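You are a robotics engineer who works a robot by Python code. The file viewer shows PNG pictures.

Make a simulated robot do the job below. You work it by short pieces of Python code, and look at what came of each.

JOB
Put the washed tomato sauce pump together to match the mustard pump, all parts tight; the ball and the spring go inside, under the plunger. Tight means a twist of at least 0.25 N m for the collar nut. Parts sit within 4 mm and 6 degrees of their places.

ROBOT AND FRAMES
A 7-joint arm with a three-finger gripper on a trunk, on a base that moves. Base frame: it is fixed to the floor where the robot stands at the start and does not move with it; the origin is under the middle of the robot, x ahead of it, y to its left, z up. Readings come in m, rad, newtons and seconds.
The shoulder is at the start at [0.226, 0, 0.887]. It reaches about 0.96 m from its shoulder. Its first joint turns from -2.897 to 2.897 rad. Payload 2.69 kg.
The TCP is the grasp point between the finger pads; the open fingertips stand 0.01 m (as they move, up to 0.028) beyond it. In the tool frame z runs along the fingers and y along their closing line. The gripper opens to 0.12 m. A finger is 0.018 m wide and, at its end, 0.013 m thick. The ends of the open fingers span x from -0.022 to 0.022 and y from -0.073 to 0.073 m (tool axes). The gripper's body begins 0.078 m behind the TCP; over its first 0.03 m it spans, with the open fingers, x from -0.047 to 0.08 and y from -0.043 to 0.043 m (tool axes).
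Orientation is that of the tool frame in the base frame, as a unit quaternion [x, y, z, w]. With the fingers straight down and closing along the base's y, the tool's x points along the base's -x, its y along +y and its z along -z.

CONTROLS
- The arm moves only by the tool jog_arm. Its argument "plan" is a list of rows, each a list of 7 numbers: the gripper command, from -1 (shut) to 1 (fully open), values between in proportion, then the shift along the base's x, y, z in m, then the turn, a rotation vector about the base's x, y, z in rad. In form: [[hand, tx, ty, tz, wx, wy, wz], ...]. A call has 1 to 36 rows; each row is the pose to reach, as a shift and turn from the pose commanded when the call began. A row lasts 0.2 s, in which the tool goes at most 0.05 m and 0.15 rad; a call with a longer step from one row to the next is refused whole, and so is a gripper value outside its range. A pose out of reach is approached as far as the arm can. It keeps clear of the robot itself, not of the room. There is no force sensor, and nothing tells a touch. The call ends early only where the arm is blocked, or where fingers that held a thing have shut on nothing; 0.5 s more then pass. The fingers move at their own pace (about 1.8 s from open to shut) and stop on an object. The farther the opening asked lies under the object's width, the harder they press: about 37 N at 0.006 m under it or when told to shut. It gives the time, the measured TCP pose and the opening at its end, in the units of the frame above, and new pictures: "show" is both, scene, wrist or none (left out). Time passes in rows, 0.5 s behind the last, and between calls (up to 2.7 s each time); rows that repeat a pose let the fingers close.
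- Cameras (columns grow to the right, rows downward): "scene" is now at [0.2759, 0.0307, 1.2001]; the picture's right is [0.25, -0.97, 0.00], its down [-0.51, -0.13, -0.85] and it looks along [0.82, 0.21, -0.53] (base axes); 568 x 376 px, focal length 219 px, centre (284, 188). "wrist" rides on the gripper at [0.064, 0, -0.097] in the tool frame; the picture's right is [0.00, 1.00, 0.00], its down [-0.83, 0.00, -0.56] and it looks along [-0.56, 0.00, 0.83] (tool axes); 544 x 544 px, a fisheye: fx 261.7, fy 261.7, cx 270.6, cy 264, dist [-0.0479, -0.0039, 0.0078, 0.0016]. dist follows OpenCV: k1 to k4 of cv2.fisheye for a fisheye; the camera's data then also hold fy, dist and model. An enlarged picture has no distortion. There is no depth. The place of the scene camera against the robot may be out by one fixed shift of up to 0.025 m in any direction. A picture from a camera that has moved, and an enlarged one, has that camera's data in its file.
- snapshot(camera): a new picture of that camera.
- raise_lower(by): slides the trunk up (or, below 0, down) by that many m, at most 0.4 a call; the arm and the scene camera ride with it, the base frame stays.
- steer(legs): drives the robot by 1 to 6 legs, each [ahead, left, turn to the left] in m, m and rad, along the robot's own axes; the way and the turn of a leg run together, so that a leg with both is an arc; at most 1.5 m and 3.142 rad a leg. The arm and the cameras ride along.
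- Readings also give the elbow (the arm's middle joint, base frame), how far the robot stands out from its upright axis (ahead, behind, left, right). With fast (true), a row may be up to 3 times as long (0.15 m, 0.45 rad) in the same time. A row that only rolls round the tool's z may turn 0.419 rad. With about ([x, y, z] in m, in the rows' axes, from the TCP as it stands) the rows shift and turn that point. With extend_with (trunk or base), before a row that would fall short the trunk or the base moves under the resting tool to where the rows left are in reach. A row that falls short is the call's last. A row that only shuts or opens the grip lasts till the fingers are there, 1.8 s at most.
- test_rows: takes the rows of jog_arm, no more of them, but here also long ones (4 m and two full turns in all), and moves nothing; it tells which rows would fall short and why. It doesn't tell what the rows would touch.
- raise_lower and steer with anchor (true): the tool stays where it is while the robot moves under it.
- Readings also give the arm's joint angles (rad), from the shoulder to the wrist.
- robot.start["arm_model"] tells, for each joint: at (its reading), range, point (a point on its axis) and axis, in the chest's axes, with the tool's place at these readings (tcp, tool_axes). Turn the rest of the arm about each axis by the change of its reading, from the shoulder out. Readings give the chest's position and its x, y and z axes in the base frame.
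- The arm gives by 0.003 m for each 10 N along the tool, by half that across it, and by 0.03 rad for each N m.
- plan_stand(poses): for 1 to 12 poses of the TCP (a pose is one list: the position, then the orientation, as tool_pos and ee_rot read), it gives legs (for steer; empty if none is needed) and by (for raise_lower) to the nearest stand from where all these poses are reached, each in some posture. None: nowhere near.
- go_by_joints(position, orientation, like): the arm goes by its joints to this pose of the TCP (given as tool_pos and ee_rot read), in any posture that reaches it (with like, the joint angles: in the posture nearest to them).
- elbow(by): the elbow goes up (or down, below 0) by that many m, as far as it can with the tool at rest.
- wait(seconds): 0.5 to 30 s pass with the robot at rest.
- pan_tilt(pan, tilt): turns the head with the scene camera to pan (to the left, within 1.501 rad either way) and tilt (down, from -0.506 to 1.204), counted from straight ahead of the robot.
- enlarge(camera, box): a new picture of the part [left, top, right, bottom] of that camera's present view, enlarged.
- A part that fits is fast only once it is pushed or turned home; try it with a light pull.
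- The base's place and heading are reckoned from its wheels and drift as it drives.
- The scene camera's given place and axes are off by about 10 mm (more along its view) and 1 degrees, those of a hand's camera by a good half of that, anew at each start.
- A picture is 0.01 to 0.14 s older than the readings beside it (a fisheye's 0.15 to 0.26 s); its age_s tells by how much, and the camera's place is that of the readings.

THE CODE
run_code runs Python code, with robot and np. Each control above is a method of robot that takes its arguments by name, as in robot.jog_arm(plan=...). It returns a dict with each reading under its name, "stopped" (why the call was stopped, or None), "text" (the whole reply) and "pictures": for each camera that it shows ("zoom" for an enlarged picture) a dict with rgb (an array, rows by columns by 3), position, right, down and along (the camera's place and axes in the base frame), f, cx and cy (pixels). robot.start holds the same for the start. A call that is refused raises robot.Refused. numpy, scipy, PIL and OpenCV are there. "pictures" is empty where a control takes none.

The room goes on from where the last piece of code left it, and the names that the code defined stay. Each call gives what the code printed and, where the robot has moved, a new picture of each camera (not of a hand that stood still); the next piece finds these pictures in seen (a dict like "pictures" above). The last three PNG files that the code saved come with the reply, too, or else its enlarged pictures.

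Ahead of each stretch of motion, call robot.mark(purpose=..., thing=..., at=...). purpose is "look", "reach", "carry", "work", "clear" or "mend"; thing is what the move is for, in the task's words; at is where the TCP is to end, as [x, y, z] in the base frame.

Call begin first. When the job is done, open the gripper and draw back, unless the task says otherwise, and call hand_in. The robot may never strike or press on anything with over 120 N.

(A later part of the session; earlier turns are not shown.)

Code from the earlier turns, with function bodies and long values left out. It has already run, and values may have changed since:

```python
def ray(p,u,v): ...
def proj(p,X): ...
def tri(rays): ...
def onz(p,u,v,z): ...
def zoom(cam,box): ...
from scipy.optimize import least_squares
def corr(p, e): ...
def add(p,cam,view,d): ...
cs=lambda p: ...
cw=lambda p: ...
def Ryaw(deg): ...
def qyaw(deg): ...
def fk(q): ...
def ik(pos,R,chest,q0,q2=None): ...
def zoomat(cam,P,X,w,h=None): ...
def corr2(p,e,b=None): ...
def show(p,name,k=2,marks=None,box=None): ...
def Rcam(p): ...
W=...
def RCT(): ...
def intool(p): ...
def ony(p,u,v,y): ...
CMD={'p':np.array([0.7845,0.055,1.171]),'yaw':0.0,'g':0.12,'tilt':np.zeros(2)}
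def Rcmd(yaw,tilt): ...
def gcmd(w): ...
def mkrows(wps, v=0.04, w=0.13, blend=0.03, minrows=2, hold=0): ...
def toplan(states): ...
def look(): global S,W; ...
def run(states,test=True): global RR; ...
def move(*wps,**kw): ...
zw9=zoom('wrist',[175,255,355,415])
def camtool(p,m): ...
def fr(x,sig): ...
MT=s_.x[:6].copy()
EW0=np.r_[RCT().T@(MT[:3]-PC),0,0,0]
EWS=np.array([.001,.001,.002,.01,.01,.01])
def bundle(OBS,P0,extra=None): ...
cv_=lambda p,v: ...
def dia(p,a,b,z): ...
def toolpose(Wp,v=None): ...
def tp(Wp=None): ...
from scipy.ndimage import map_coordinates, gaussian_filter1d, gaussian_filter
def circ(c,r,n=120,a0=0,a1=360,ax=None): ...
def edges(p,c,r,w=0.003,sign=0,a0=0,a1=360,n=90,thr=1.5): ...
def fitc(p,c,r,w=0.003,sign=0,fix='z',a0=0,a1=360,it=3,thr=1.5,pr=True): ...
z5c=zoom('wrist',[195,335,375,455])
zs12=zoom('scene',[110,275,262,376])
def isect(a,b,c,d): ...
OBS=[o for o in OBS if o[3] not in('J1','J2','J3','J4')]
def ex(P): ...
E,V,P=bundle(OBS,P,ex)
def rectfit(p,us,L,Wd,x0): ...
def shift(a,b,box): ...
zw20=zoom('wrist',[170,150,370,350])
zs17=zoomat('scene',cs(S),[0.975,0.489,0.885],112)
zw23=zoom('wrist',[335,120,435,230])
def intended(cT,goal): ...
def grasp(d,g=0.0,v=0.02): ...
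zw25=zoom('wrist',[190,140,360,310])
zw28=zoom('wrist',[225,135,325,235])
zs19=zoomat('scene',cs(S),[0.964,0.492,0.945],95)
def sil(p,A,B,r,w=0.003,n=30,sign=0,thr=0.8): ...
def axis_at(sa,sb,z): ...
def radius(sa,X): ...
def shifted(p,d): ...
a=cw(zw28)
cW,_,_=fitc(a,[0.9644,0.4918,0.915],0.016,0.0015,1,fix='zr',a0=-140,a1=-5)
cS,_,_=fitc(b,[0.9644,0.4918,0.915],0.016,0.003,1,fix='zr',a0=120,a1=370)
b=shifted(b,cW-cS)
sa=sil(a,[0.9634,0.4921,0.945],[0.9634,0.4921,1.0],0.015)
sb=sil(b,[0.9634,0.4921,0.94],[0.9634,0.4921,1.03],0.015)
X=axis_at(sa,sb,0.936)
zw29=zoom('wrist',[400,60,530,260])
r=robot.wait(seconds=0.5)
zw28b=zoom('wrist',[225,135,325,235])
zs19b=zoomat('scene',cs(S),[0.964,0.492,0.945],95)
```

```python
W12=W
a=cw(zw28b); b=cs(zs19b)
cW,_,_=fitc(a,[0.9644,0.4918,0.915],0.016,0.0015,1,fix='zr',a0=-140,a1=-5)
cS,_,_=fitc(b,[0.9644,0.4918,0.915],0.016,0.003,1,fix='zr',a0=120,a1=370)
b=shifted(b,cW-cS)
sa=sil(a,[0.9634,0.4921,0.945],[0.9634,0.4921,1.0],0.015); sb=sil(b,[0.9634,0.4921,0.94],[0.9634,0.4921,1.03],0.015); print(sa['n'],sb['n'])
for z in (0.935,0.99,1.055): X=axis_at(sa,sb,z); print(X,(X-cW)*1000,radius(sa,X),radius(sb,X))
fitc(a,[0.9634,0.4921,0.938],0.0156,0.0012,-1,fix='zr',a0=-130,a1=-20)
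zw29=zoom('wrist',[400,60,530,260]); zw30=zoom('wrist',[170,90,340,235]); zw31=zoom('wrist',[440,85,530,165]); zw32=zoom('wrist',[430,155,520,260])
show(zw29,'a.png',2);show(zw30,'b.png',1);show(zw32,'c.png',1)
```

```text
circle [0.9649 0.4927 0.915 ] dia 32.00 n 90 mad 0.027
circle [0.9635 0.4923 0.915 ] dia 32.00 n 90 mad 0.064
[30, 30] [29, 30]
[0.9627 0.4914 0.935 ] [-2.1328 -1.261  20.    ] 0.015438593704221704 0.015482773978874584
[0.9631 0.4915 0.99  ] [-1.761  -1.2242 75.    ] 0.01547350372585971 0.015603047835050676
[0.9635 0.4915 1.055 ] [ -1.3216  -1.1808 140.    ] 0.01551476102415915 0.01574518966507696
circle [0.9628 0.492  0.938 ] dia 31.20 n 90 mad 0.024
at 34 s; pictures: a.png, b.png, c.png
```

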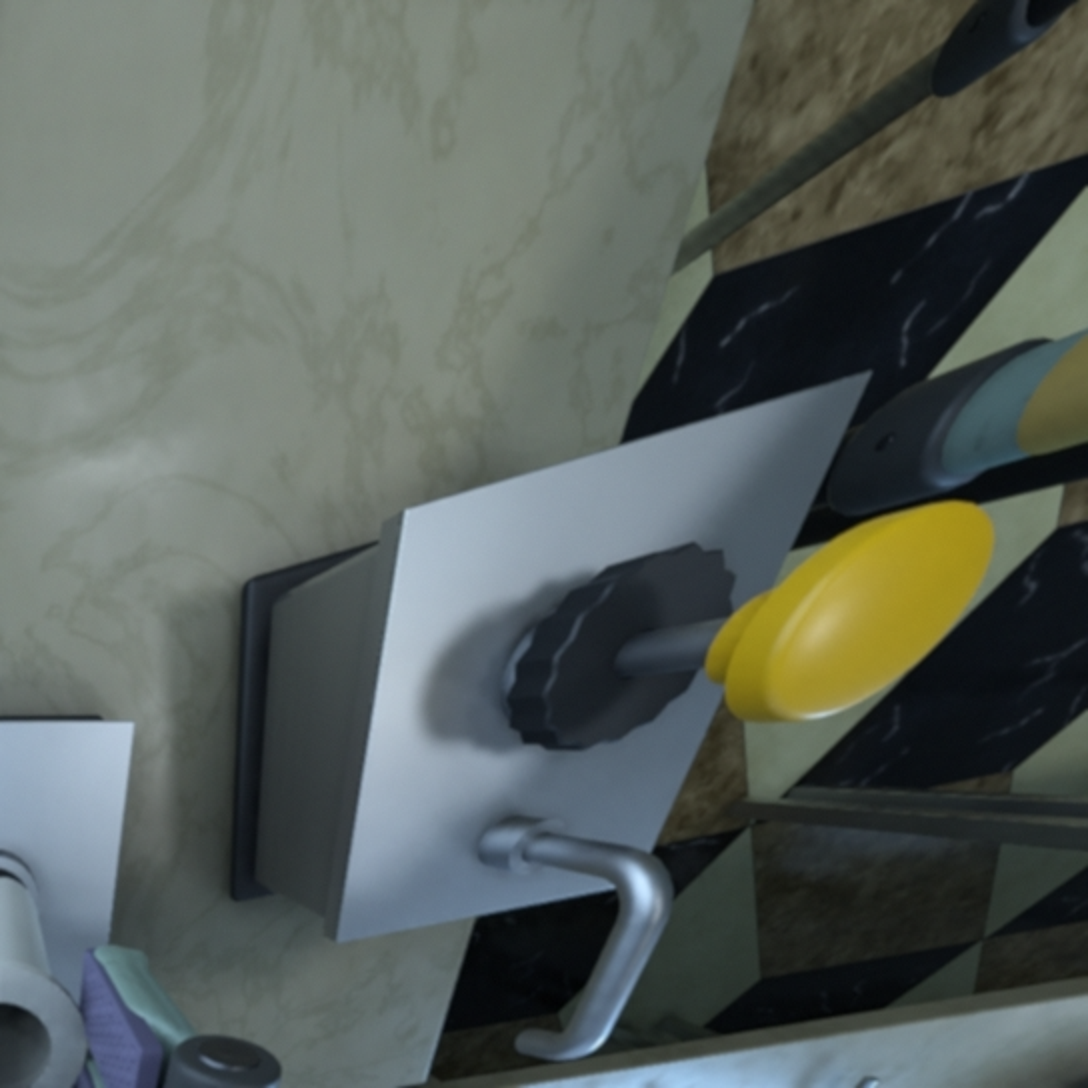

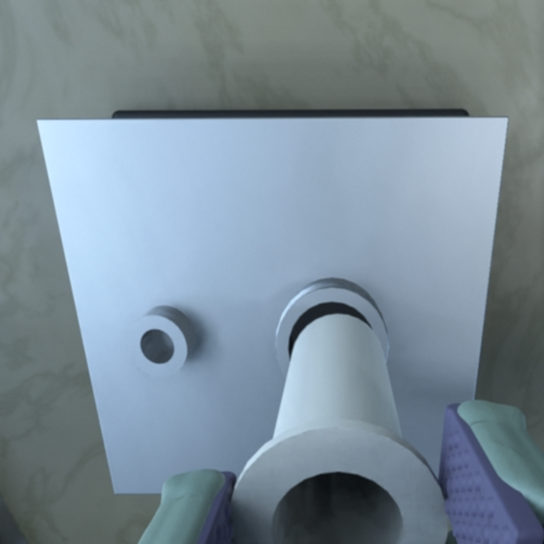

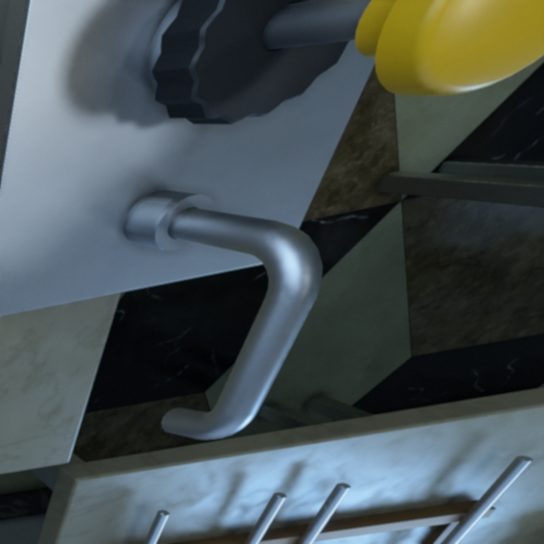

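```python
move(dict(d=[0.002,0.001,-0.012],v=0.012),dict(d=[0,0,-0.016],v=0.008),hold=1); tp()
zw33=zoom('wrist',[225,135,325,235]); zs20=zoomat('scene',cs(S),[0.964,0.492,0.945],95)
```

```text
rows 6 stopped None t 35.8 cmd [0.9658 0.4935 1.044 ] 84.7 err mm [ 0.5 -0.6  1.7] rot [ 0.0042 -0.0016 -0.0023] grip 0.0397
  q [-1.393, 1.906, 1.234, 1.468, 1.255, 1.923, 1.473] elbow [0.6314, 0.5222, 1.1451] trunk [-0.593, 0.02]
  cam in cmd frame [ 0.065  -0.0001 -0.0952] [ 0.0004 -0.0015 -0.003 ]
tool(cam) [0.9662 0.4921 1.0449] -cmd mm [ 0.4 -1.4  0.9] rot [ 0.0078 -0.0009  0.0017]
at 36 s; pictures: scene, wrist, 171_zoom.png, 172_zoom.png
```

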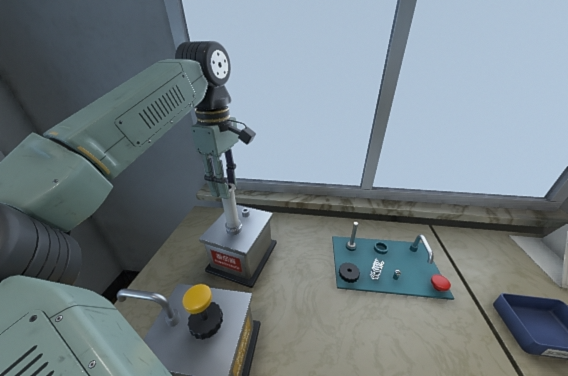

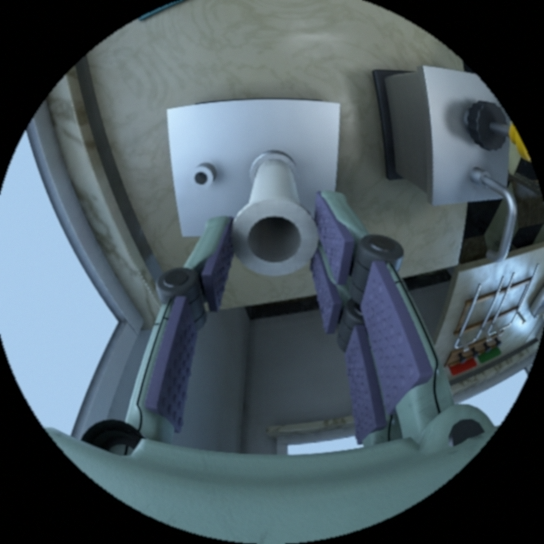

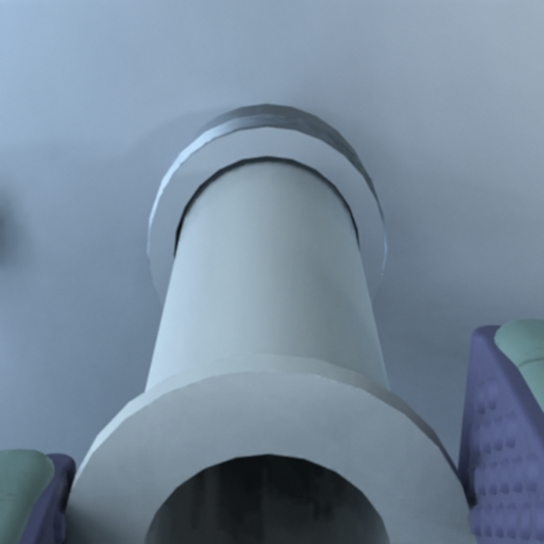

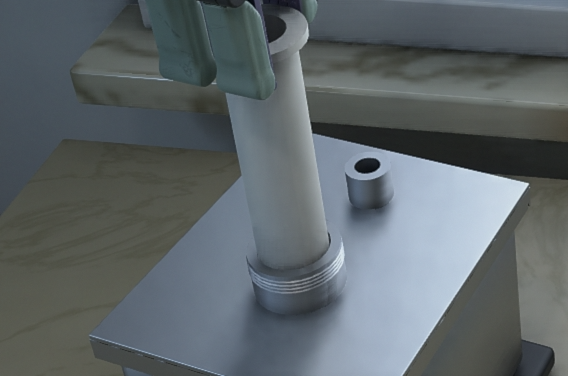

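```python
move(dict(p=[0.9648,0.4932,0.95],v=0.022),dict(p=[0.9647,0.4932,0.9335],v=0.008),hold=1); tp()
zw34=zoom('wrist',[190,140,360,310]); fitc(camtool(zw34,MT),[0,0,0.020],0.01225,0.003,1,fix='r'); zs21=zoomat('scene',cs(S),[0.964,0.492,0.92],95)
```

```text
rows 9 stopped None t 37.7 cmd [0.9647 0.4932 0.9335] 84.7 err mm [ 0.3 -0.4  8.4] rot [-0.0004 -0.0085 -0.0023] grip 0.0397
  q [-1.461, 1.824, 1.393, 1.642, 1.304, 1.716, 1.436] elbow [0.6109, 0.541, 1.1132] trunk [-0.593, 0.02]
  cam in cmd frame [ 0.0646  0.0015 -0.1055] [ 0.0092  0.0014 -0.0035]
tool(cam) [0.9643 0.492  0.9445] -cmd mm [-0.4 -1.2 11. ] rot [ 0.004  -0.0094  0.0023]
circle [ 0.0006 -0.0001  0.0186] dia 24.50 n 90 mad 0.025
at 38 s; pictures: scene, wrist, 178_zoom.png, 179_zoom.png
```

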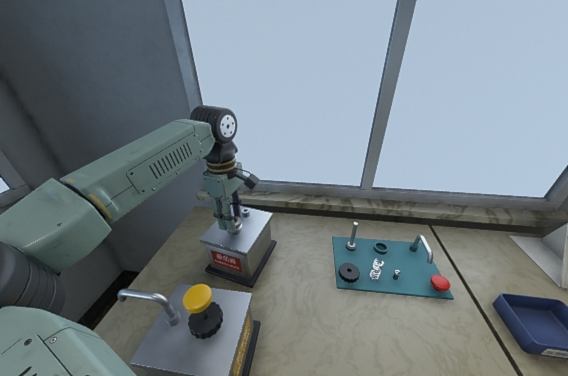

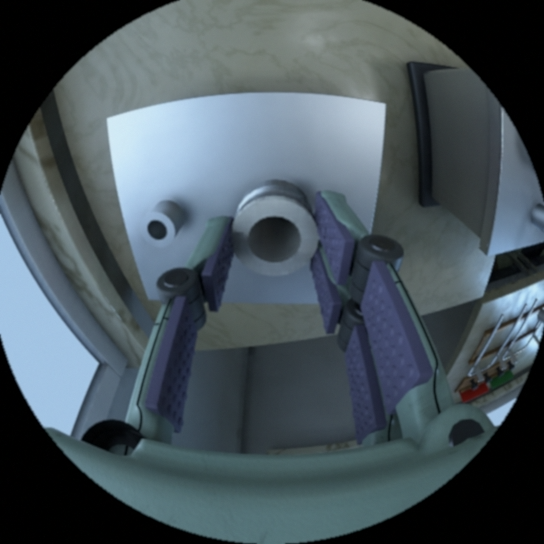

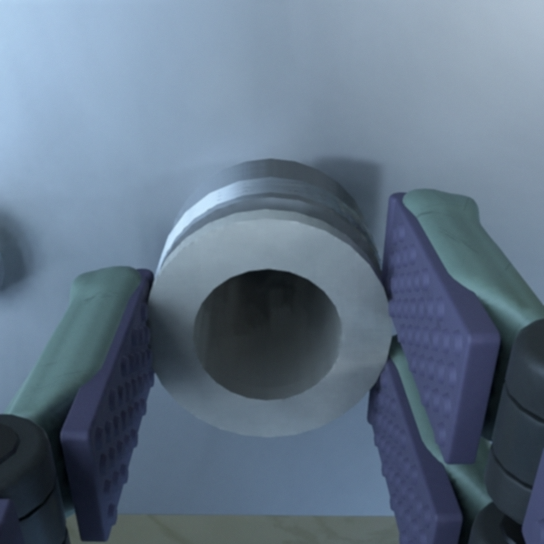

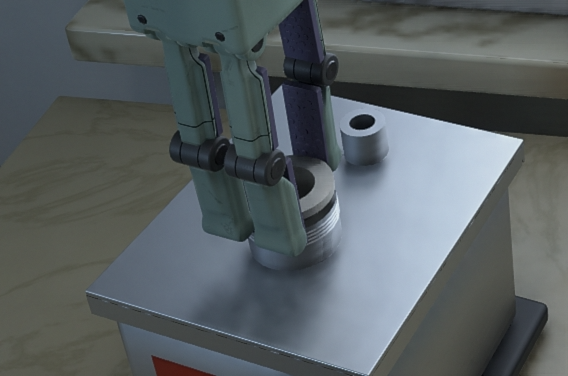

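```python
robot.mark(purpose='clear',thing='pump cylinder',at=[0.9647,0.4932,0.943])
st=mkrows([dict(d=[0,0,0.0095],v=0.01)]); op=st[-1].copy(); op[6]=0.05
run(np.vstack([st,op,op])); tp()
zw35=zoom('wrist',[190,140,360,310]); cC,_,_=fitc(cw(zw35),[0.9645,0.492,0.919],0.01225,0.003,1,fix='r'); zs22=zoomat('scene',cs(S),[0.964,0.492,0.92],95)
```

```text
rows 4 stopped None t 38.8 cmd [0.9647 0.4932 0.943 ] 84.7 err mm [-1.4  0.1  0.9] rot [-0.003  -0.0027 -0.0023] grip 0.0504
  q [-1.457, 1.827, 1.393, 1.634, 1.295, 1.726, 1.44] elbow [0.6171, 0.5398, 1.1129] trunk [-0.593, 0.02]
  cam in cmd frame [ 0.0635  0.     -0.0961] [-0.0002  0.0067 -0.0034]
tool(cam) [0.965  0.4926 0.9443] -cmd mm [ 0.3 -0.6  1.3] rot [-0.0003  0.0005  0.0021]
circle [0.9649 0.4919 0.9199] dia 24.50 n 90 mad 0.023
at 39 s; pictures: scene, wrist, 185_zoom.png, 186_zoom.png
```

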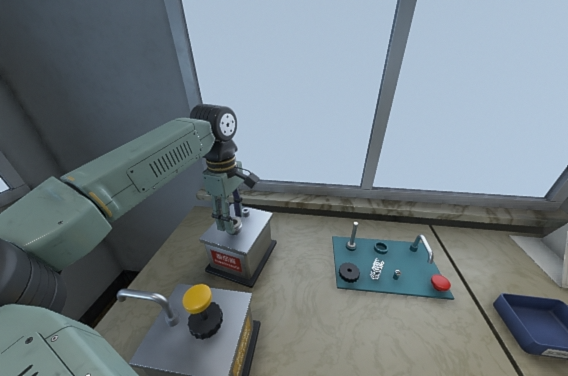

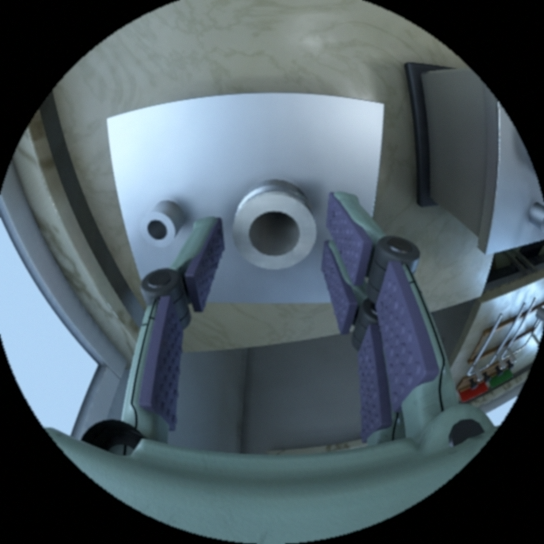

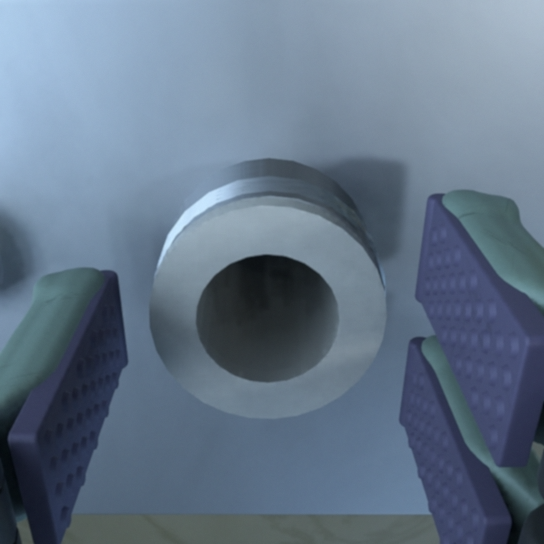

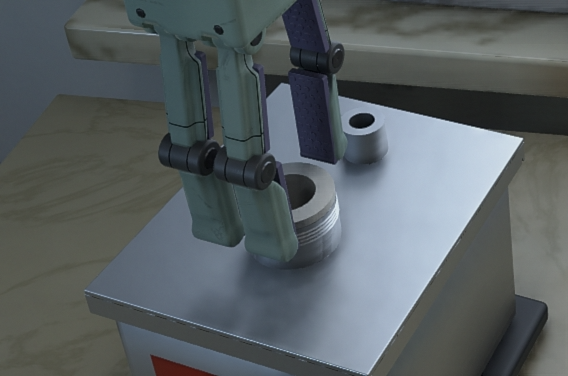

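```python
robot.mark(purpose='reach',thing='ball',at=[1.017,0.055,0.817])
move(dict(d=[0,0,0.035],v=0.025),dict(p=[0.985,0.33,0.975],g=0.04),dict(p=[1.015,0.07,0.90],g=0.03),dict(p=[1.0168,0.0555,0.885]),dict(p=[1.0168,0.0555,0.84],v=0.025),hold=1); tp()
W13=W; zw36=zoom('wrist',[215,165,325,275]); zs23=zoomat('scene',cs(S),[1.015,0.08,0.81],95); zw37=zoom('wrist',[235,265,345,375])
show(zw36,'a.png');show(zs23,'b.png',1.5);show(zw37,'c.png',1)
```

```text
rows 18 stopped None t 42.6 cmd [1.0168 0.0555 0.84  ] 84.7 err mm [-0.2 -2.1  0.4] rot [ 0.      0.     -0.0023] grip 0.0305
  q [-0.614, 1.806, 1.606, 1.792, 1.349, 1.487, 0.497] elbow [0.8448, 0.3722, 1.1004] trunk [-0.593, 0.02]
  cam in cmd frame [ 0.0663 -0.0005 -0.0958] [ 0.0013  0.0011 -0.0029]
tool(cam) [1.0176 0.0525 0.8413] -cmd mm [ 0.8 -3.   1.3] rot [ 0.0051 -0.0016  0.0016]
at 43 s; pictures: scene, wrist, a.png, b.png, c.png
```

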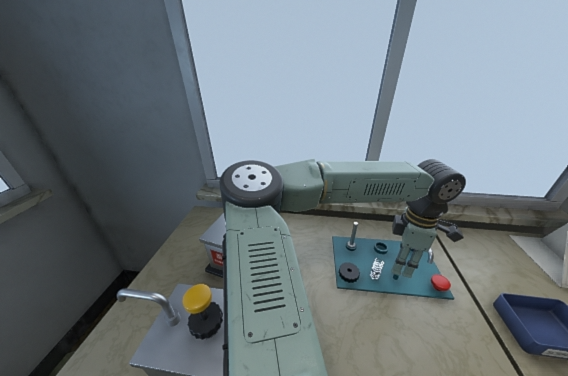

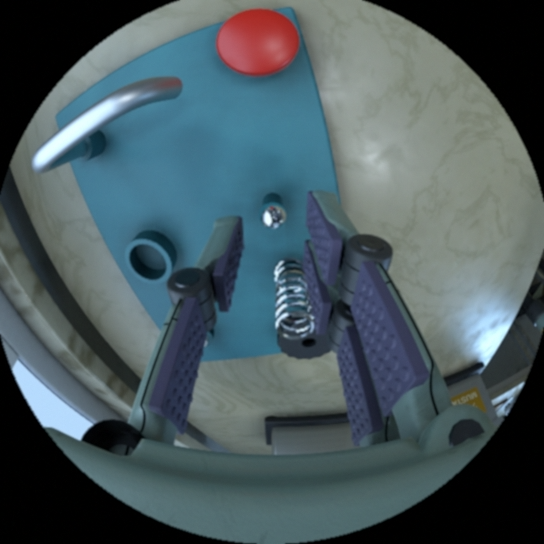

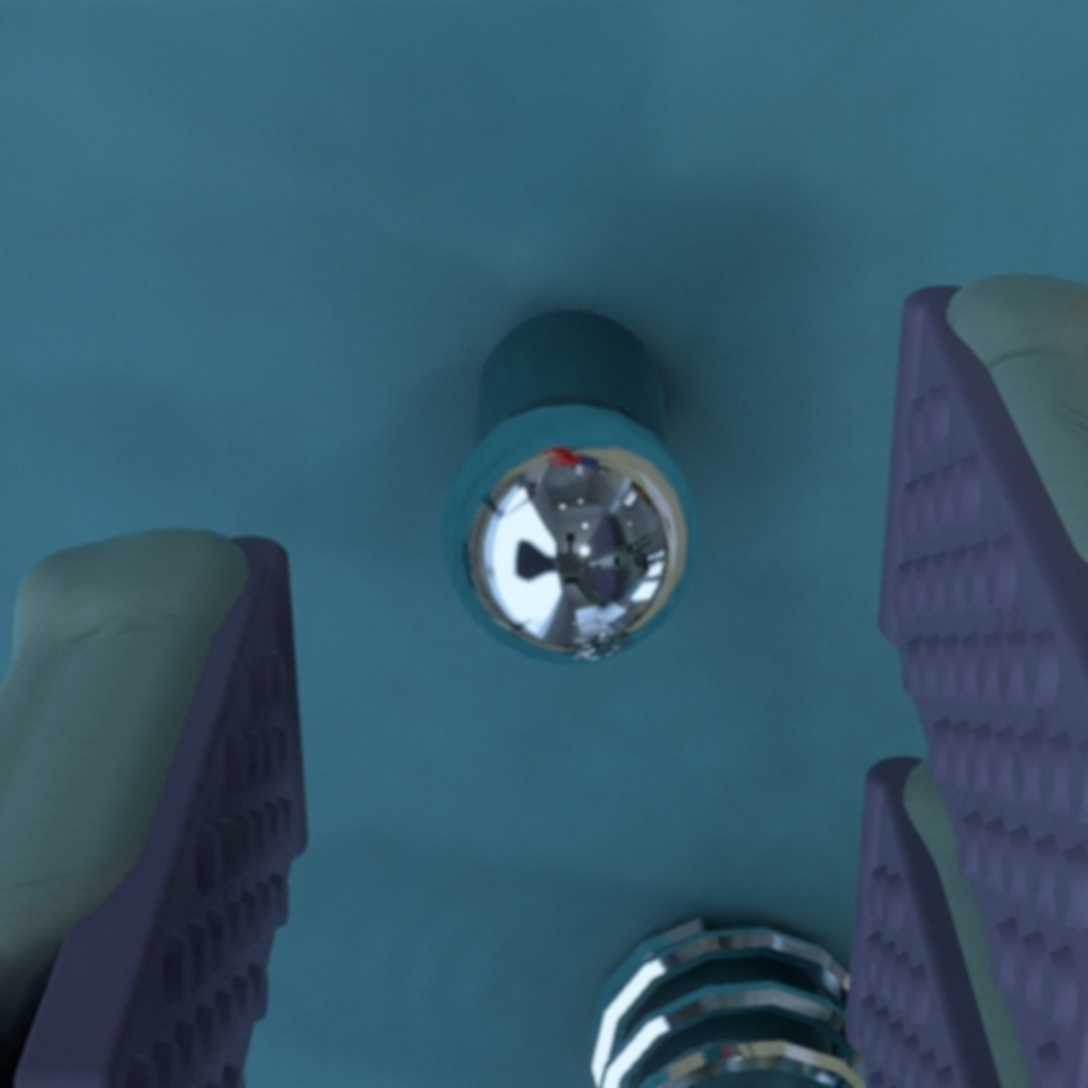

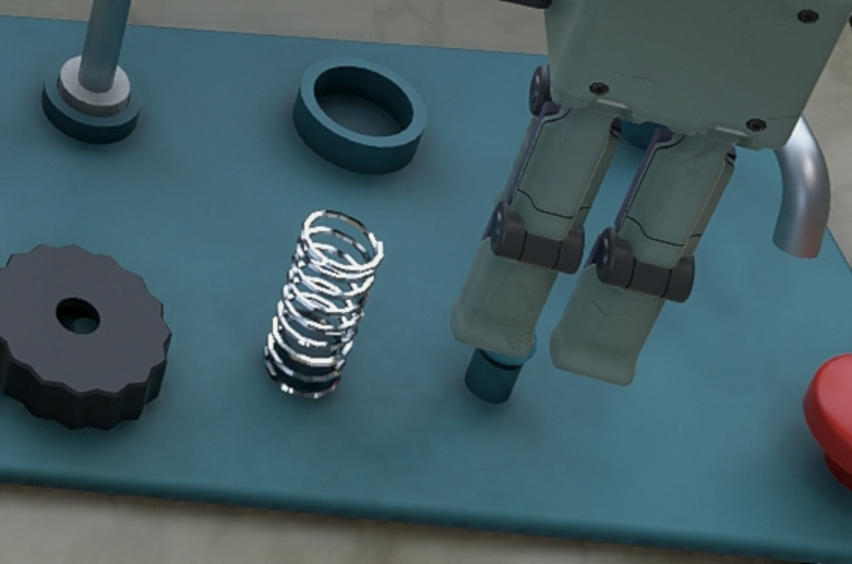

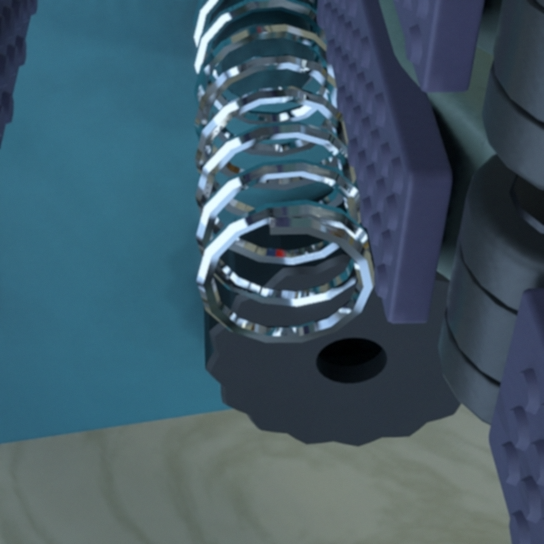

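```python
add(zw36,'w','w13',{'ball':(285.5,266.5)}); add(zw37,'w','w13',{'nut':(351.5,360)})
add(zs23,'s','s13',{'nut':(78/1.5,315.5/1.5)})
add(zw25,'w','w11',{'cyl':proj(camtool(zw25,MT),[0.0007,0,0.0186])})
add(zw29,'w','w12',{'M3':(202.5,255),'M2':(435.5,185.5),'M4':(168,470.5)}); add(zs12,'s','s7',{'M4':(255,33)})
add(zw30,'w','w12',{'tFR':(37,120),'tFL':(508,117.5),'tBR':(114,494),'tsb':(157,346.5)})
add(zs19b,'s','s12',{'tFR':(529.5,183.5),'tsb':(367,165.5),'tb':proj(cs(zs19b),[0.9635,0.4923,0.915])}); add(zs17,'s','s10',{'tBR':(260,61),'tsb':(327,92.5)})
add(zw28b,'w','w12',{'tb':proj(cw(zw28b),[0.9649,0.4927,0.915])}); add(zw20,'w','w9',{'tb':proj(cw(zw20),[0.9644,0.4918,0.9144])})
LOOSE={'w4','w5','w7','w10','w2','w3'}
def bundle(OBS,P0,extra=None):
    cnt={}
    for o in OBS: cnt.setdefault(o[3],set()).add(o[2])
    OBS=[o for o in OBS if len(cnt[o[3]])>1 and o[3][:2] not in('JT','hF')]
    names=list(dict.fromkeys(o[3] for o in OBS)); views=sorted({o[2] for o in OBS})
    P0={n:tri([ray(corr(o[0],E[o[1]]),*o[4]) for o in OBS if o[3]==n])[0] for n in names}
    def unpack(x):
        E={'s':x[:6],'w':x[6:12],'b0':x[12:15],'b1':x[15:18]}; V={v:x[18+6*i:24+6*i] for i,v in enumerate(views)}
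        k=18+6*len(views); P={n:x[k+3*i:k+3*i+3] for i,n in enumerate(names)}
        return E,V,P
    def res(x):
        E,V,P=unpack(x); r=[]; C={}
        for p,c,v,n,u in OBS:
            if id(p) not in C: C[id(p)]=corr2(p,E[c]+V[v],{'0':E['b0'],'1':E['b0'],'2':E['b1']}.get(v[1:]))
            r+=list((proj(C[id(p)],P[n])-u)/(2.0 if n[0] in 'mJk' else 0.8))
        r+=list(E['s']/[.018,.018,.02,.017,.017,.017])+list((E['w']-EW0)/EWS)+list(E['b0']/[.005,.005,.007])+list(E['b1']/[.004,.004,.006])
        for v in views: r+=list(V[v]/[.0006,.0006,.0006,.0015,.0015,.0015]/(4 if v in LOOSE else 1))
        if extra: r+=extra(P)
        return np.array(r)
    x0=np.concatenate([E['s'],E['w'],np.zeros(6+6*len(views))]+[P0[n] for n in names])
    s=least_squares(res,x0,x_scale=0.01,max_nfev=6)
    print('cost',s.cost,len(OBS),[(o[2],o[3],s.fun[2*i:2*i+2].round(1)) for i,o in enumerate(OBS) if np.abs(s.fun[2*i:2*i+2]).max()>2.2])
    return unpack(s.x)
def ex(P):
    r=[]
    for g in (['mFL','mFR','mBR','mBL'],['lFL','lFR','lBR','lBL'],['M1','M2','M3','M4']):
        z=np.mean([P[n][2] for n in g]); r+=[(P[n][2]-z)/0.0002 for n in g]
    return r
E,V,P=bundle(OBS,P,ex); print(E)
for n in P: print(n,P[n])
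for v in V:
    if v[0]=='w': print(v,V[v])
pt,Rt=toolpose(W13,'w13'); print(pt,Rt.T@(P['ball']-pt))
o,d1=ray(cw(zw36),222.5,266.5); o,d2=ray(cw(zw36),348.5,266.5); print('dia',np.linalg.norm(P['ball']-o)*np.linalg.norm(d1-d2))
t_=camtool(zw36,MT); print(ony(t_,144,270,-0.0162),ony(t_,154,425,-0.0162),ony(t_,452,144,0.0162),ony(t_,439,319,0.0162),ony(t_,433,380,0.0162))
```

```text
cost 38.14697807577153 155 []
{'s': array([-0.0144,  0.0276,  0.0125, -0.0121, -0.0256,  0.0027]), 'w': array([-0.0013, -0.0003,  0.01  , -0.006 , -0.0103,  0.0018]), 'b0': array([ 0.0011, -0.0027, -0.0047]), 'b1': array([ 0.0018,  0.0007, -0.0043])}
cyl [1.1155 0.0849 0.8854]
plg [1.1023 0.1742 0.8657]
nut [0.998  0.1785 0.7839]
ball [1.0187 0.055  0.7898]
knob [ 1.0147 -0.0466  0.7923]
mFL [0.9513 0.2064 0.7641]
mFR [ 0.994  -0.0794  0.7641]
mBR [ 1.1812 -0.0513  0.7641]
mBL [1.1381 0.2347 0.7641]
boss [0.8284 0.0717 0.794 ]
sboss [0.8364 0.0071 0.7898]
lFL [0.7531 0.122  0.7713]
lFR [ 0.7721 -0.0349  0.7712]
lBR [ 0.9092 -0.0183  0.7714]
lBL [0.8903 0.1388 0.7713]
M1 [0.6505 0.519  0.8903]
M2 [0.6692 0.3614 0.8904]
M3 [0.807  0.3781 0.8903]
J1 [0.916  0.5619 0.8886]
M4 [0.7882 0.5348 0.8903]
tFR [1.0577 0.4156 0.8896]
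tBR [1.0711 0.554  0.889 ]
tsb [1.0298 0.4879 0.9083]
tb [0.9647 0.4939 0.9124]
w0 [-0.      0.0002  0.     -0.0001 -0.0006 -0.0003]
w1 [-0.0001 -0.0001 -0.0002  0.0001  0.0002  0.0003]
w10 [-0.0006 -0.0003  0.0003 -0.0003 -0.0003  0.0016]
w11 [ 0.0001 -0.0006 -0.0001  0.0005  0.     -0.    ]
w12 [ 0.0002 -0.     -0.0001  0.0003 -0.0001  0.0007]
w13 [ 0.      0.0006  0.0001 -0.0005  0.0002 -0.0003]
w2 [ 0.0004  0.0001  0.001  -0.0008  0.0001 -0.0022]
w3 [ 0.0005  0.001   0.0008  0.0019 -0.0003 -0.0019]
w4 [ 0.0003 -0.0005 -0.001  -0.0007  0.0017  0.0002]
w5 [-0.0001 -0.0013  0.0013 -0.0008  0.002  -0.0027]
w7 [-0.0011 -0.0016  0.0012 -0.0031 -0.0007 -0.0005]
w9 [-0.0001  0.0002  0.     -0.0002 -0.0001 -0.    ]
[1.0177 0.0543 0.8405] [-0.0006 -0.0009  0.0507]
dia 0.015489019870995317
[ 0.0062 -0.0162  0.0341] [-0.0128 -0.0162  0.0331] [0.0197 0.0162 0.0346] [0.0003 0.0162 0.0341] [-0.008   0.0162  0.0352]
at 43 s; pictures: none, as the robot has not moved
```

```python
d=intended([-0.0006,-0.0009,0.0507],[-0.0008,0.0004,0.0235]); print(d)
move(dict(d=d,v=0.015,g=0.024),hold=1); tp()
zw38=zoom('wrist',[225,190,320,285]); t_=camtool(zw38,MT)
def sph(p,c,r):
    o=np.array(p['position']); ax=np.array(c)-o; return proj(p,circ(c,r,80,ax=ax))
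show(zw38,'a.png',2,[(sph(t_,[-0.0008,0.0004,0.0235],0.0078),'yellow')])
```

```text
[ 0.0013 -0.0003 -0.0272]
rows 5 stopped None t 43.8 cmd [1.0181 0.0552 0.8128] 84.7 err mm [-0.4 -2.3 -0.7] rot [-0.0015 -0.0013 -0.0023] grip 0.0243
  q [-0.611, 1.772, 1.649, 1.801, 1.393, 1.449, 0.489] elbow [0.8495, 0.3716, 1.0829] trunk [-0.593, 0.02]
  cam in cmd frame [ 0.0642  0.0009 -0.0952] [ 0.0008  0.003  -0.0029]
tool(cam) [1.0176 0.0554 0.8124] -cmd mm [-0.5  0.2 -0.4] rot [ 0.0017 -0.0004  0.0011]
at 44 s; pictures: scene, wrist, a.png
```

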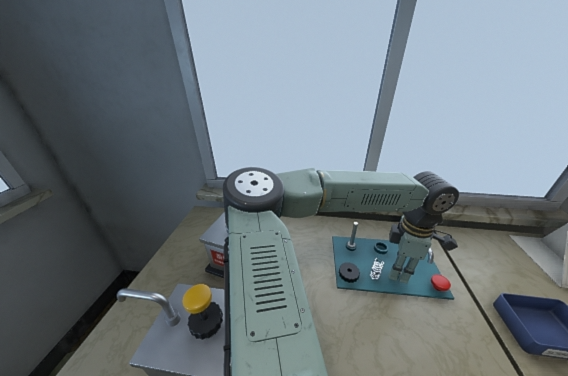

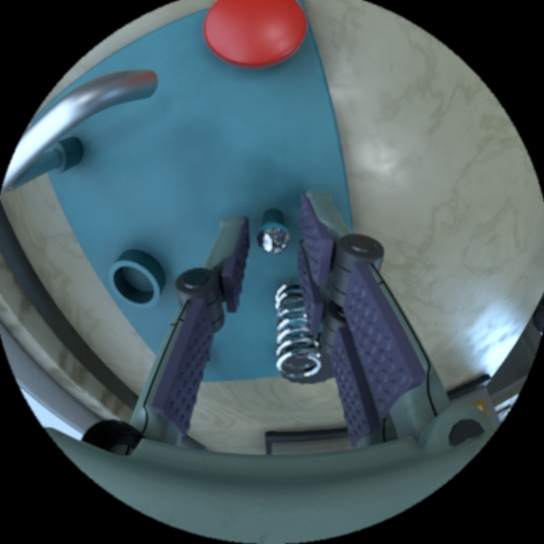

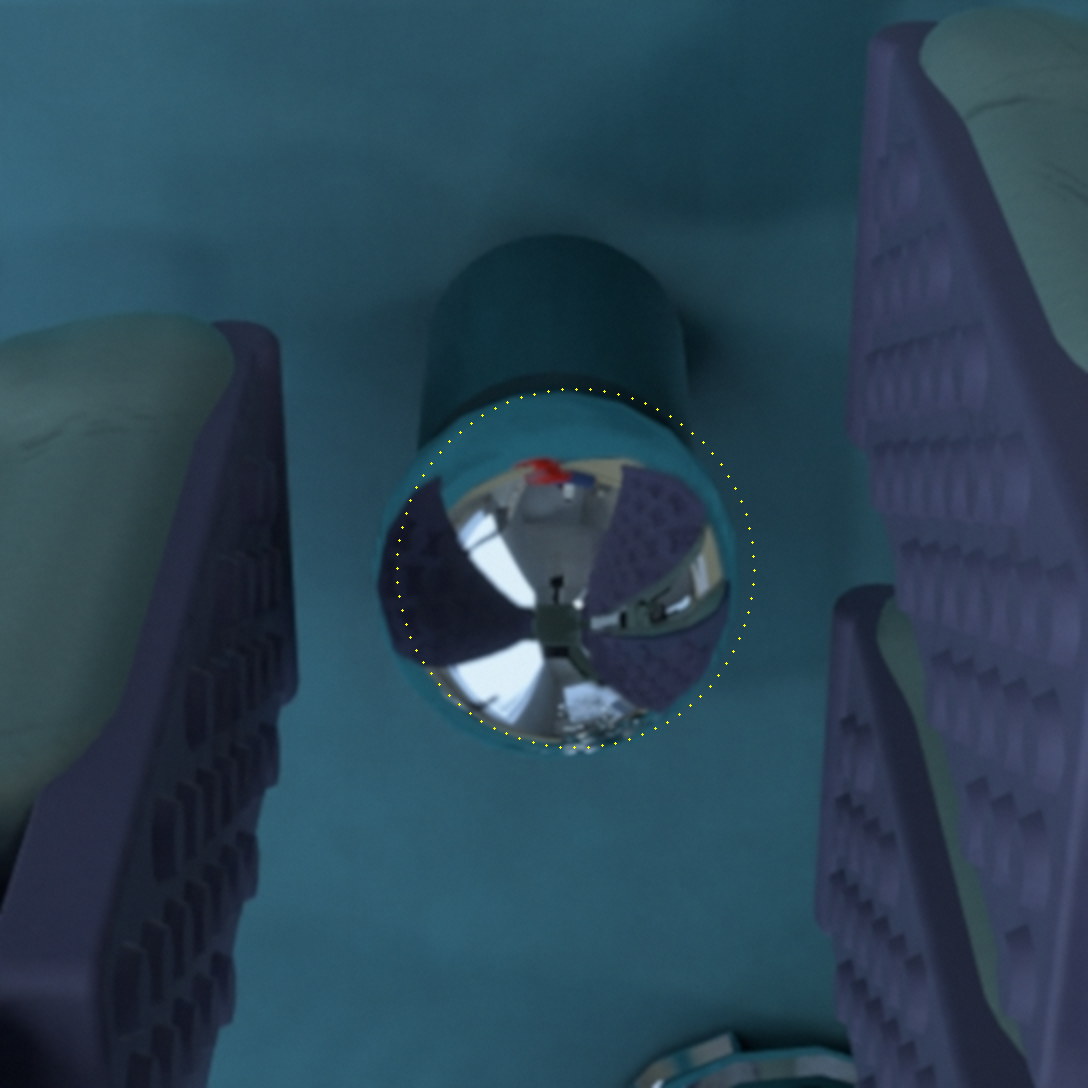

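```python
st=mkrows([dict(d=[0.0007,0,0],g=0.004)]); run(np.vstack([st,st[-1]]))
zw38=zoom('wrist',[225,190,320,285]); t_=camtool(zw38,MT)
show(zw38,'a.png',1.5,[(sph(t_,[-0.0008,0.0004,0.0235],0.0078),'yellow')])
```

```text
rows 3 stopped None t 45.4 cmd [1.0188 0.0552 0.8128] 84.7 err mm [-0.2 -1.5  0.3] rot [-0.0015 -0.0013 -0.0023] grip 0.0152
  q [-0.609, 1.772, 1.649, 1.798, 1.391, 1.449, 0.492] elbow [0.8512, 0.3705, 1.0853] trunk [-0.593, 0.02]
  cam in cmd frame [ 0.0645  0.0009 -0.0964] [ 0.0005  0.0036 -0.0032]
at 45 s; pictures: scene, wrist, a.png
```

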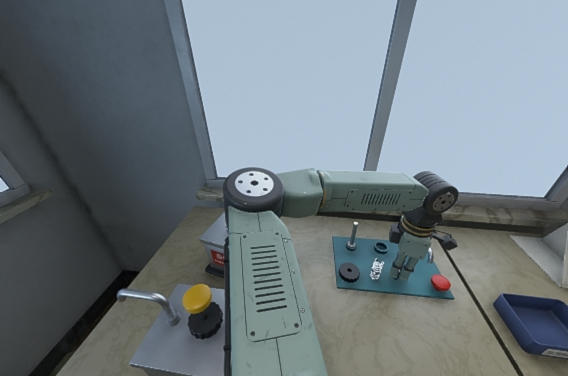

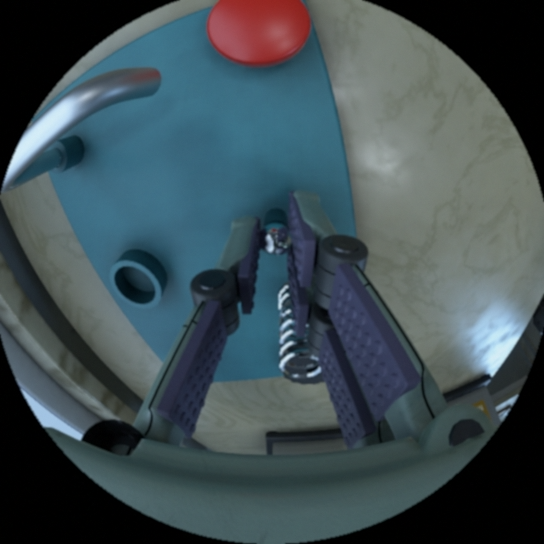

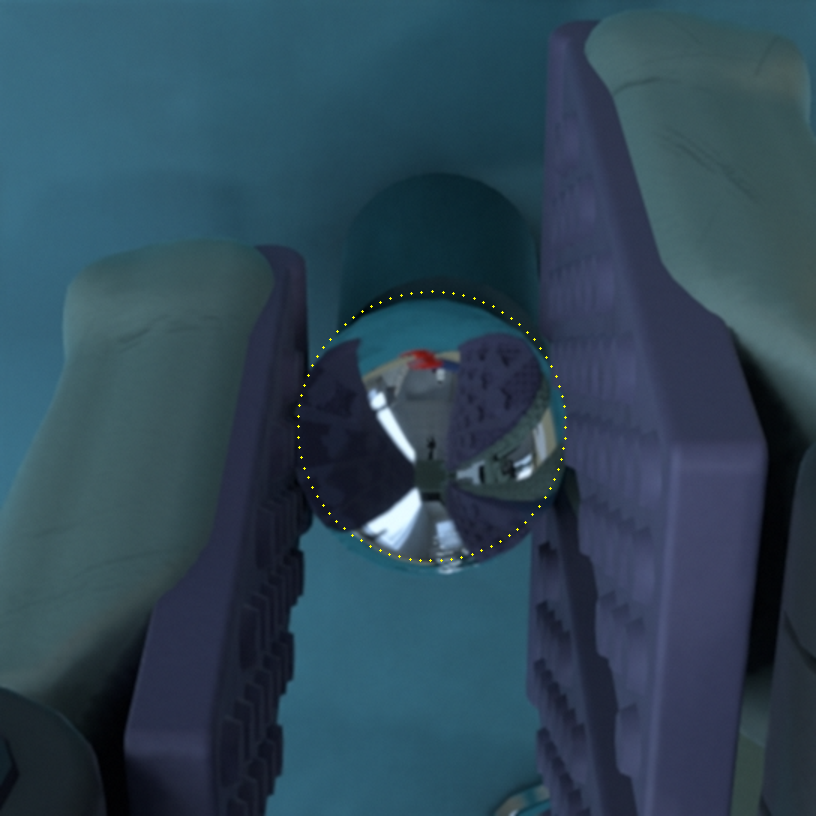

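```python
zw39=zoom('wrist',[245,275,355,385]); C39=dict(CMD); zw40=zoom('wrist',[200,0,320,80])
robot.mark(purpose='carry',thing='ball',at=[0.965,0.4915,0.949])
move(dict(d=[0,0,0.075],v=0.03),dict(p=[1.01,0.12,0.94]),dict(p=[0.975,0.38,0.975]),dict(p=[0.965,0.4915,0.975],v=0.035),dict(p=[0.965,0.4915,0.9495],v=0.015),hold=1); tp()
zw41=zoom('wrist',[225,180,325,280]); t_=camtool(zw41,MT)
show(zw41,'a.png',1.5,[(sph(t_,[-0.001,0.0004,0.0235],0.0078),'yellow'),(proj(t_,circ([-0.001,0.0004,0.031],0.01225)),'red')])
zs24=zoomat('scene',cs(S),[0.964,0.492,0.92],95); show(zs24,'b.png',1.5)
```

```text
rows 19 stopped None t 49.4 cmd [0.965  0.4915 0.9495] 84.7 err mm [-0.5 -1.2  1.2] rot [-0.0015 -0.0013 -0.0023] grip 0.0152
  q [-1.457, 1.838, 1.384, 1.632, 1.29, 1.733, 1.436] elbow [0.61, 0.538, 1.1168] trunk [-0.593, 0.02]
  cam in cmd frame [ 0.0629 -0.0003 -0.0954] [ 0.0021  0.0034 -0.0024]
tool(cam) [0.9661 0.4929 0.9492] -cmd mm [ 1.1  1.4 -0.3] rot [ 0.0012 -0.0016  0.0006]
at 49 s; pictures: scene, wrist, a.png, b.png
```

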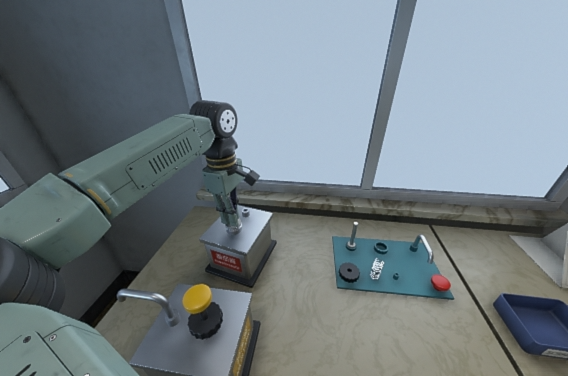

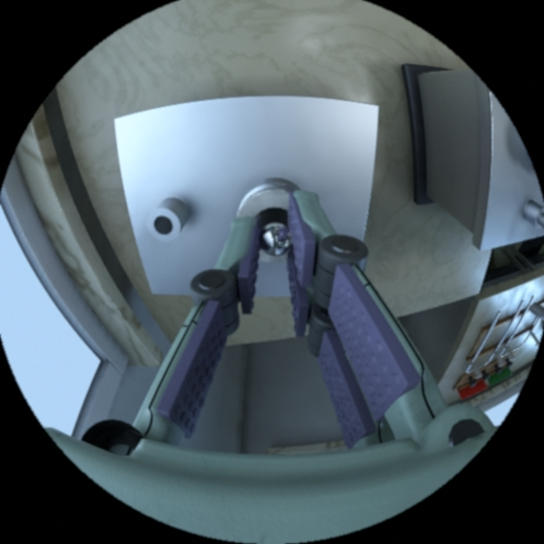

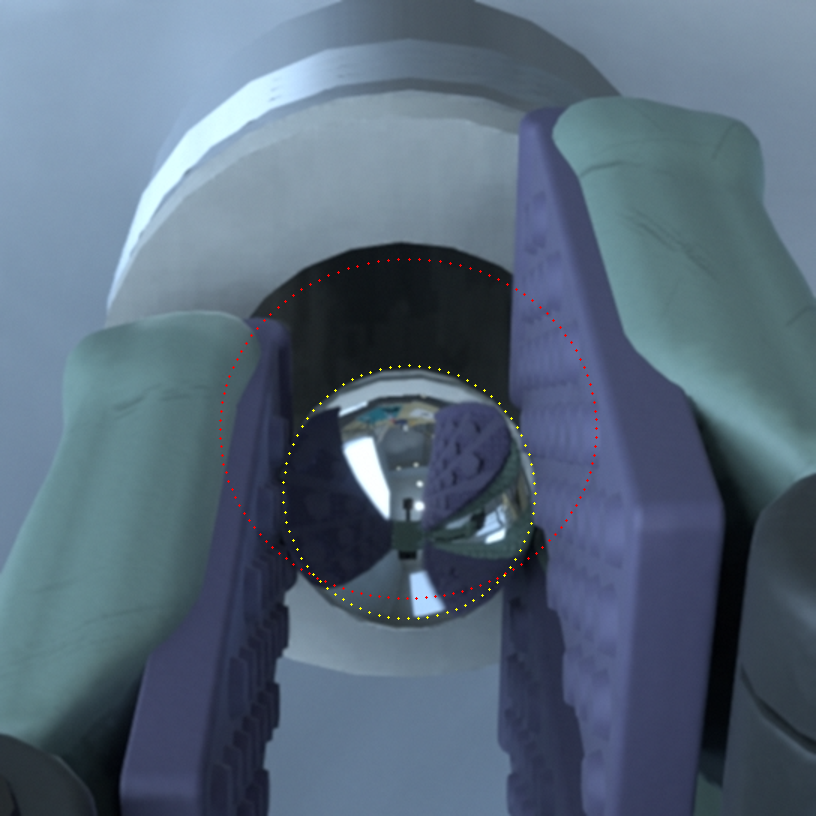

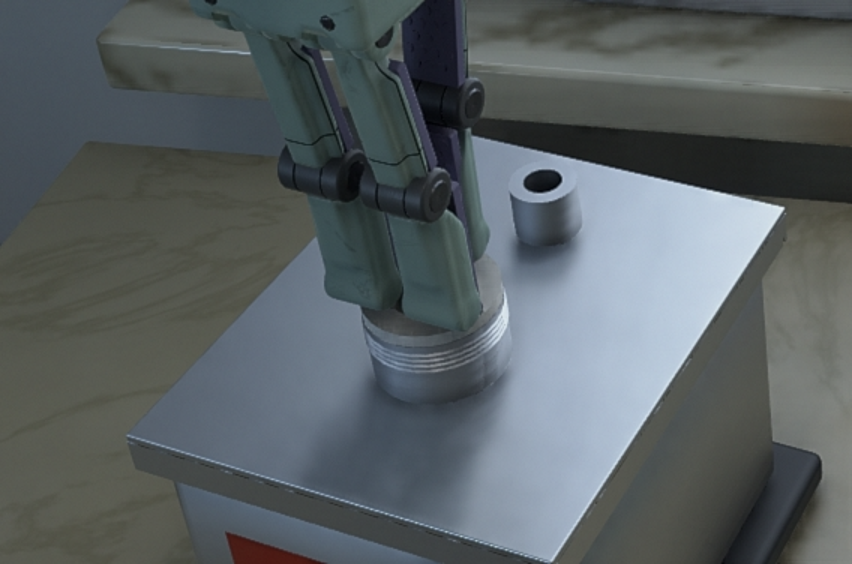

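```python
robot.mark(purpose='clear',thing='ball',at=[0.9652,0.4905,0.949])
run(mkrows([dict(d=[0.0002,-0.001,-0.0005],g=0.034)],hold=1))
zw42=zoom('wrist',[225,180,325,280])
Xs,e=tri([ray(cv_(zw37,'w13'),286,275),ray(cv_(zs23,'s13'),343/1.5,245/1.5),ray(cv_(zw23,'w10'),253.5,464),ray(cv_(zw9,'w4'),328,199),ray(cv_(z5c,'w5'),283,322)]); print(Xs,e)
print(dia(cv_(zw37,'w13'),(197,275),(374,275),Xs[2]))
show(zw42,'a.png',1); show(zw39,'b.png',1,[(proj(cw(zw39),circ(Xs,0.011)),'red')]); show(zw40,'c.png',1)
```

```text
rows 3 stopped None t 50.7 cmd [0.9652 0.4905 0.949 ] 84.7 err mm [ 0.  -0.2 -1.2] rot [-0.0001 -0.0028 -0.0009] grip 0.0336
  q [-1.456, 1.836, 1.386, 1.635, 1.29, 1.73, 1.433] elbow [0.61, 0.538, 1.1168] trunk [-0.593, 0.02]
  cam in cmd frame [ 0.0641  0.0014 -0.0954] [ 0.0016  0.0037 -0.004 ]
[1.0102 0.1095 0.8245] [np.float64(0.00034344906793990317), np.float64(0.0006647848149249311), np.float64(0.00017254479829034106), np.float64(0.00022602704527958416), np.float64(0.0007962868378960334)]
0.022663380756291575
at 51 s; pictures: scene, wrist, a.png, b.png, c.png
```

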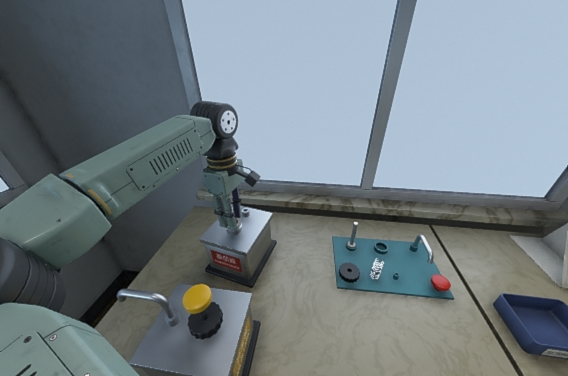

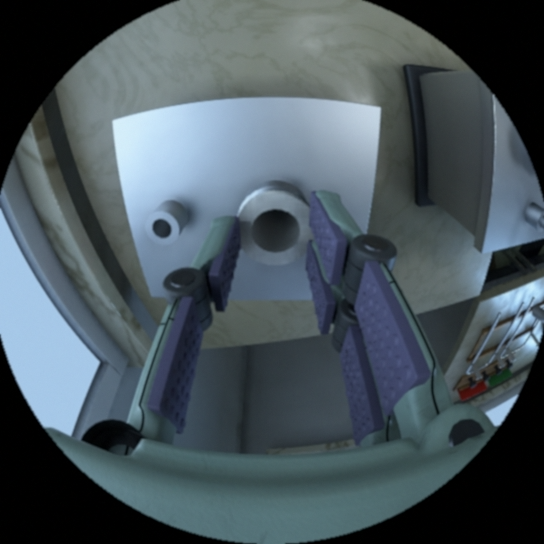

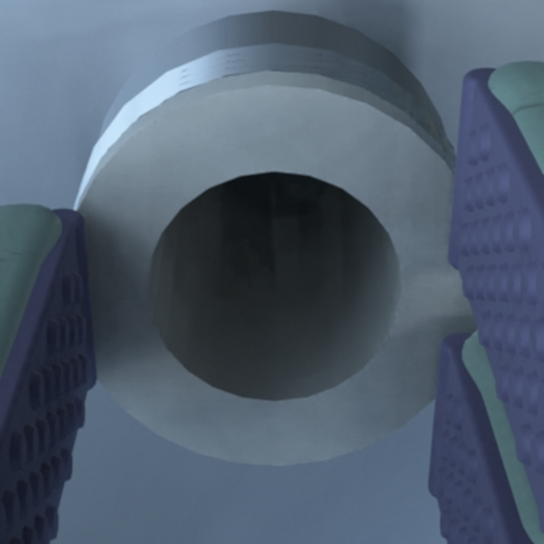

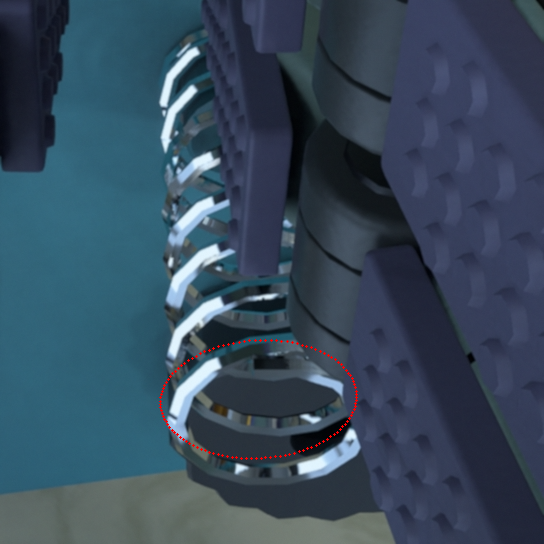

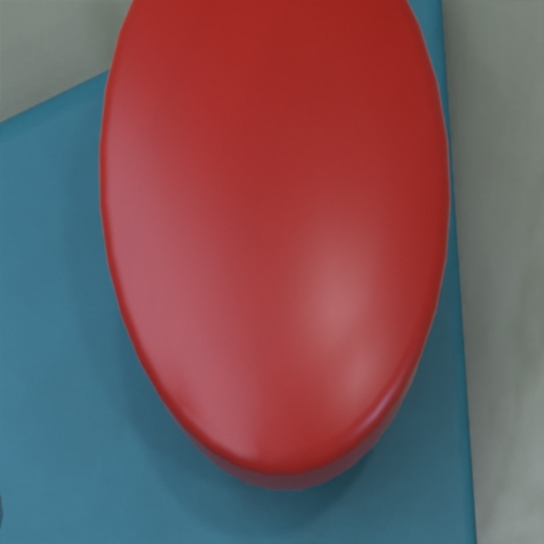

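```python
cM,_,_=fitc(camtool(zw42,MT),[0,0,0.03],0.01225,0.003,1,fix='r'); print(CMD['p']+intended(cM,[0,0,0]))
robot.mark(purpose='reach',thing='spring',at=[1.0103,0.1097,0.834])
move(dict(d=[0,0,0.025],v=0.025),dict(p=[0.985,0.33,0.972],g=0.038),dict(p=[1.008,0.13,0.90]),dict(p=[1.0103,0.1097,0.885]),dict(p=[1.0103,0.1097,0.834],v=0.02),hold=1); tp()
W14=W; zw43=zoom('wrist',[215,165,335,285]); t_=camtool(zw43,MT)
show(zw43,'a.png',2,[(proj(t_,circ([-0.0008,0.0004,0.0095],0.0113)),'yellow'),(proj(t_,circ([-0.0008,0.0004,0.069],0.0113)),'red')])
zs25=zoomat('scene',cs(S),[1.01,0.13,0.81],95); show(zs25,'b.png',1.5)
```

```text
circle [-0.0005  0.0006  0.0299] dia 24.50 n 85 mad 0.028
[0.9647 0.491  0.9191]
rows 17 stopped None t 54.3 cmd [1.0103 0.1097 0.834 ] 84.7 err mm [ 0.4 -2.3  0.2] rot [-0.0016 -0.0042 -0.0009] grip 0.0365
  q [-0.757, 1.829, 1.623, 1.869, 1.34, 1.445, 0.571] elbow [0.8145, 0.4119, 1.1066] trunk [-0.593, 0.02]
  cam in cmd frame [ 0.0644  0.0005 -0.0967] [ 0.0038  0.0034 -0.0021]
tool(cam) [1.0106 0.1096 0.835 ] -cmd mm [ 0.3 -0.1  1. ] rot [ 0.001  -0.0033  0.0003]
at 54 s; pictures: scene, wrist, a.png, b.png
```

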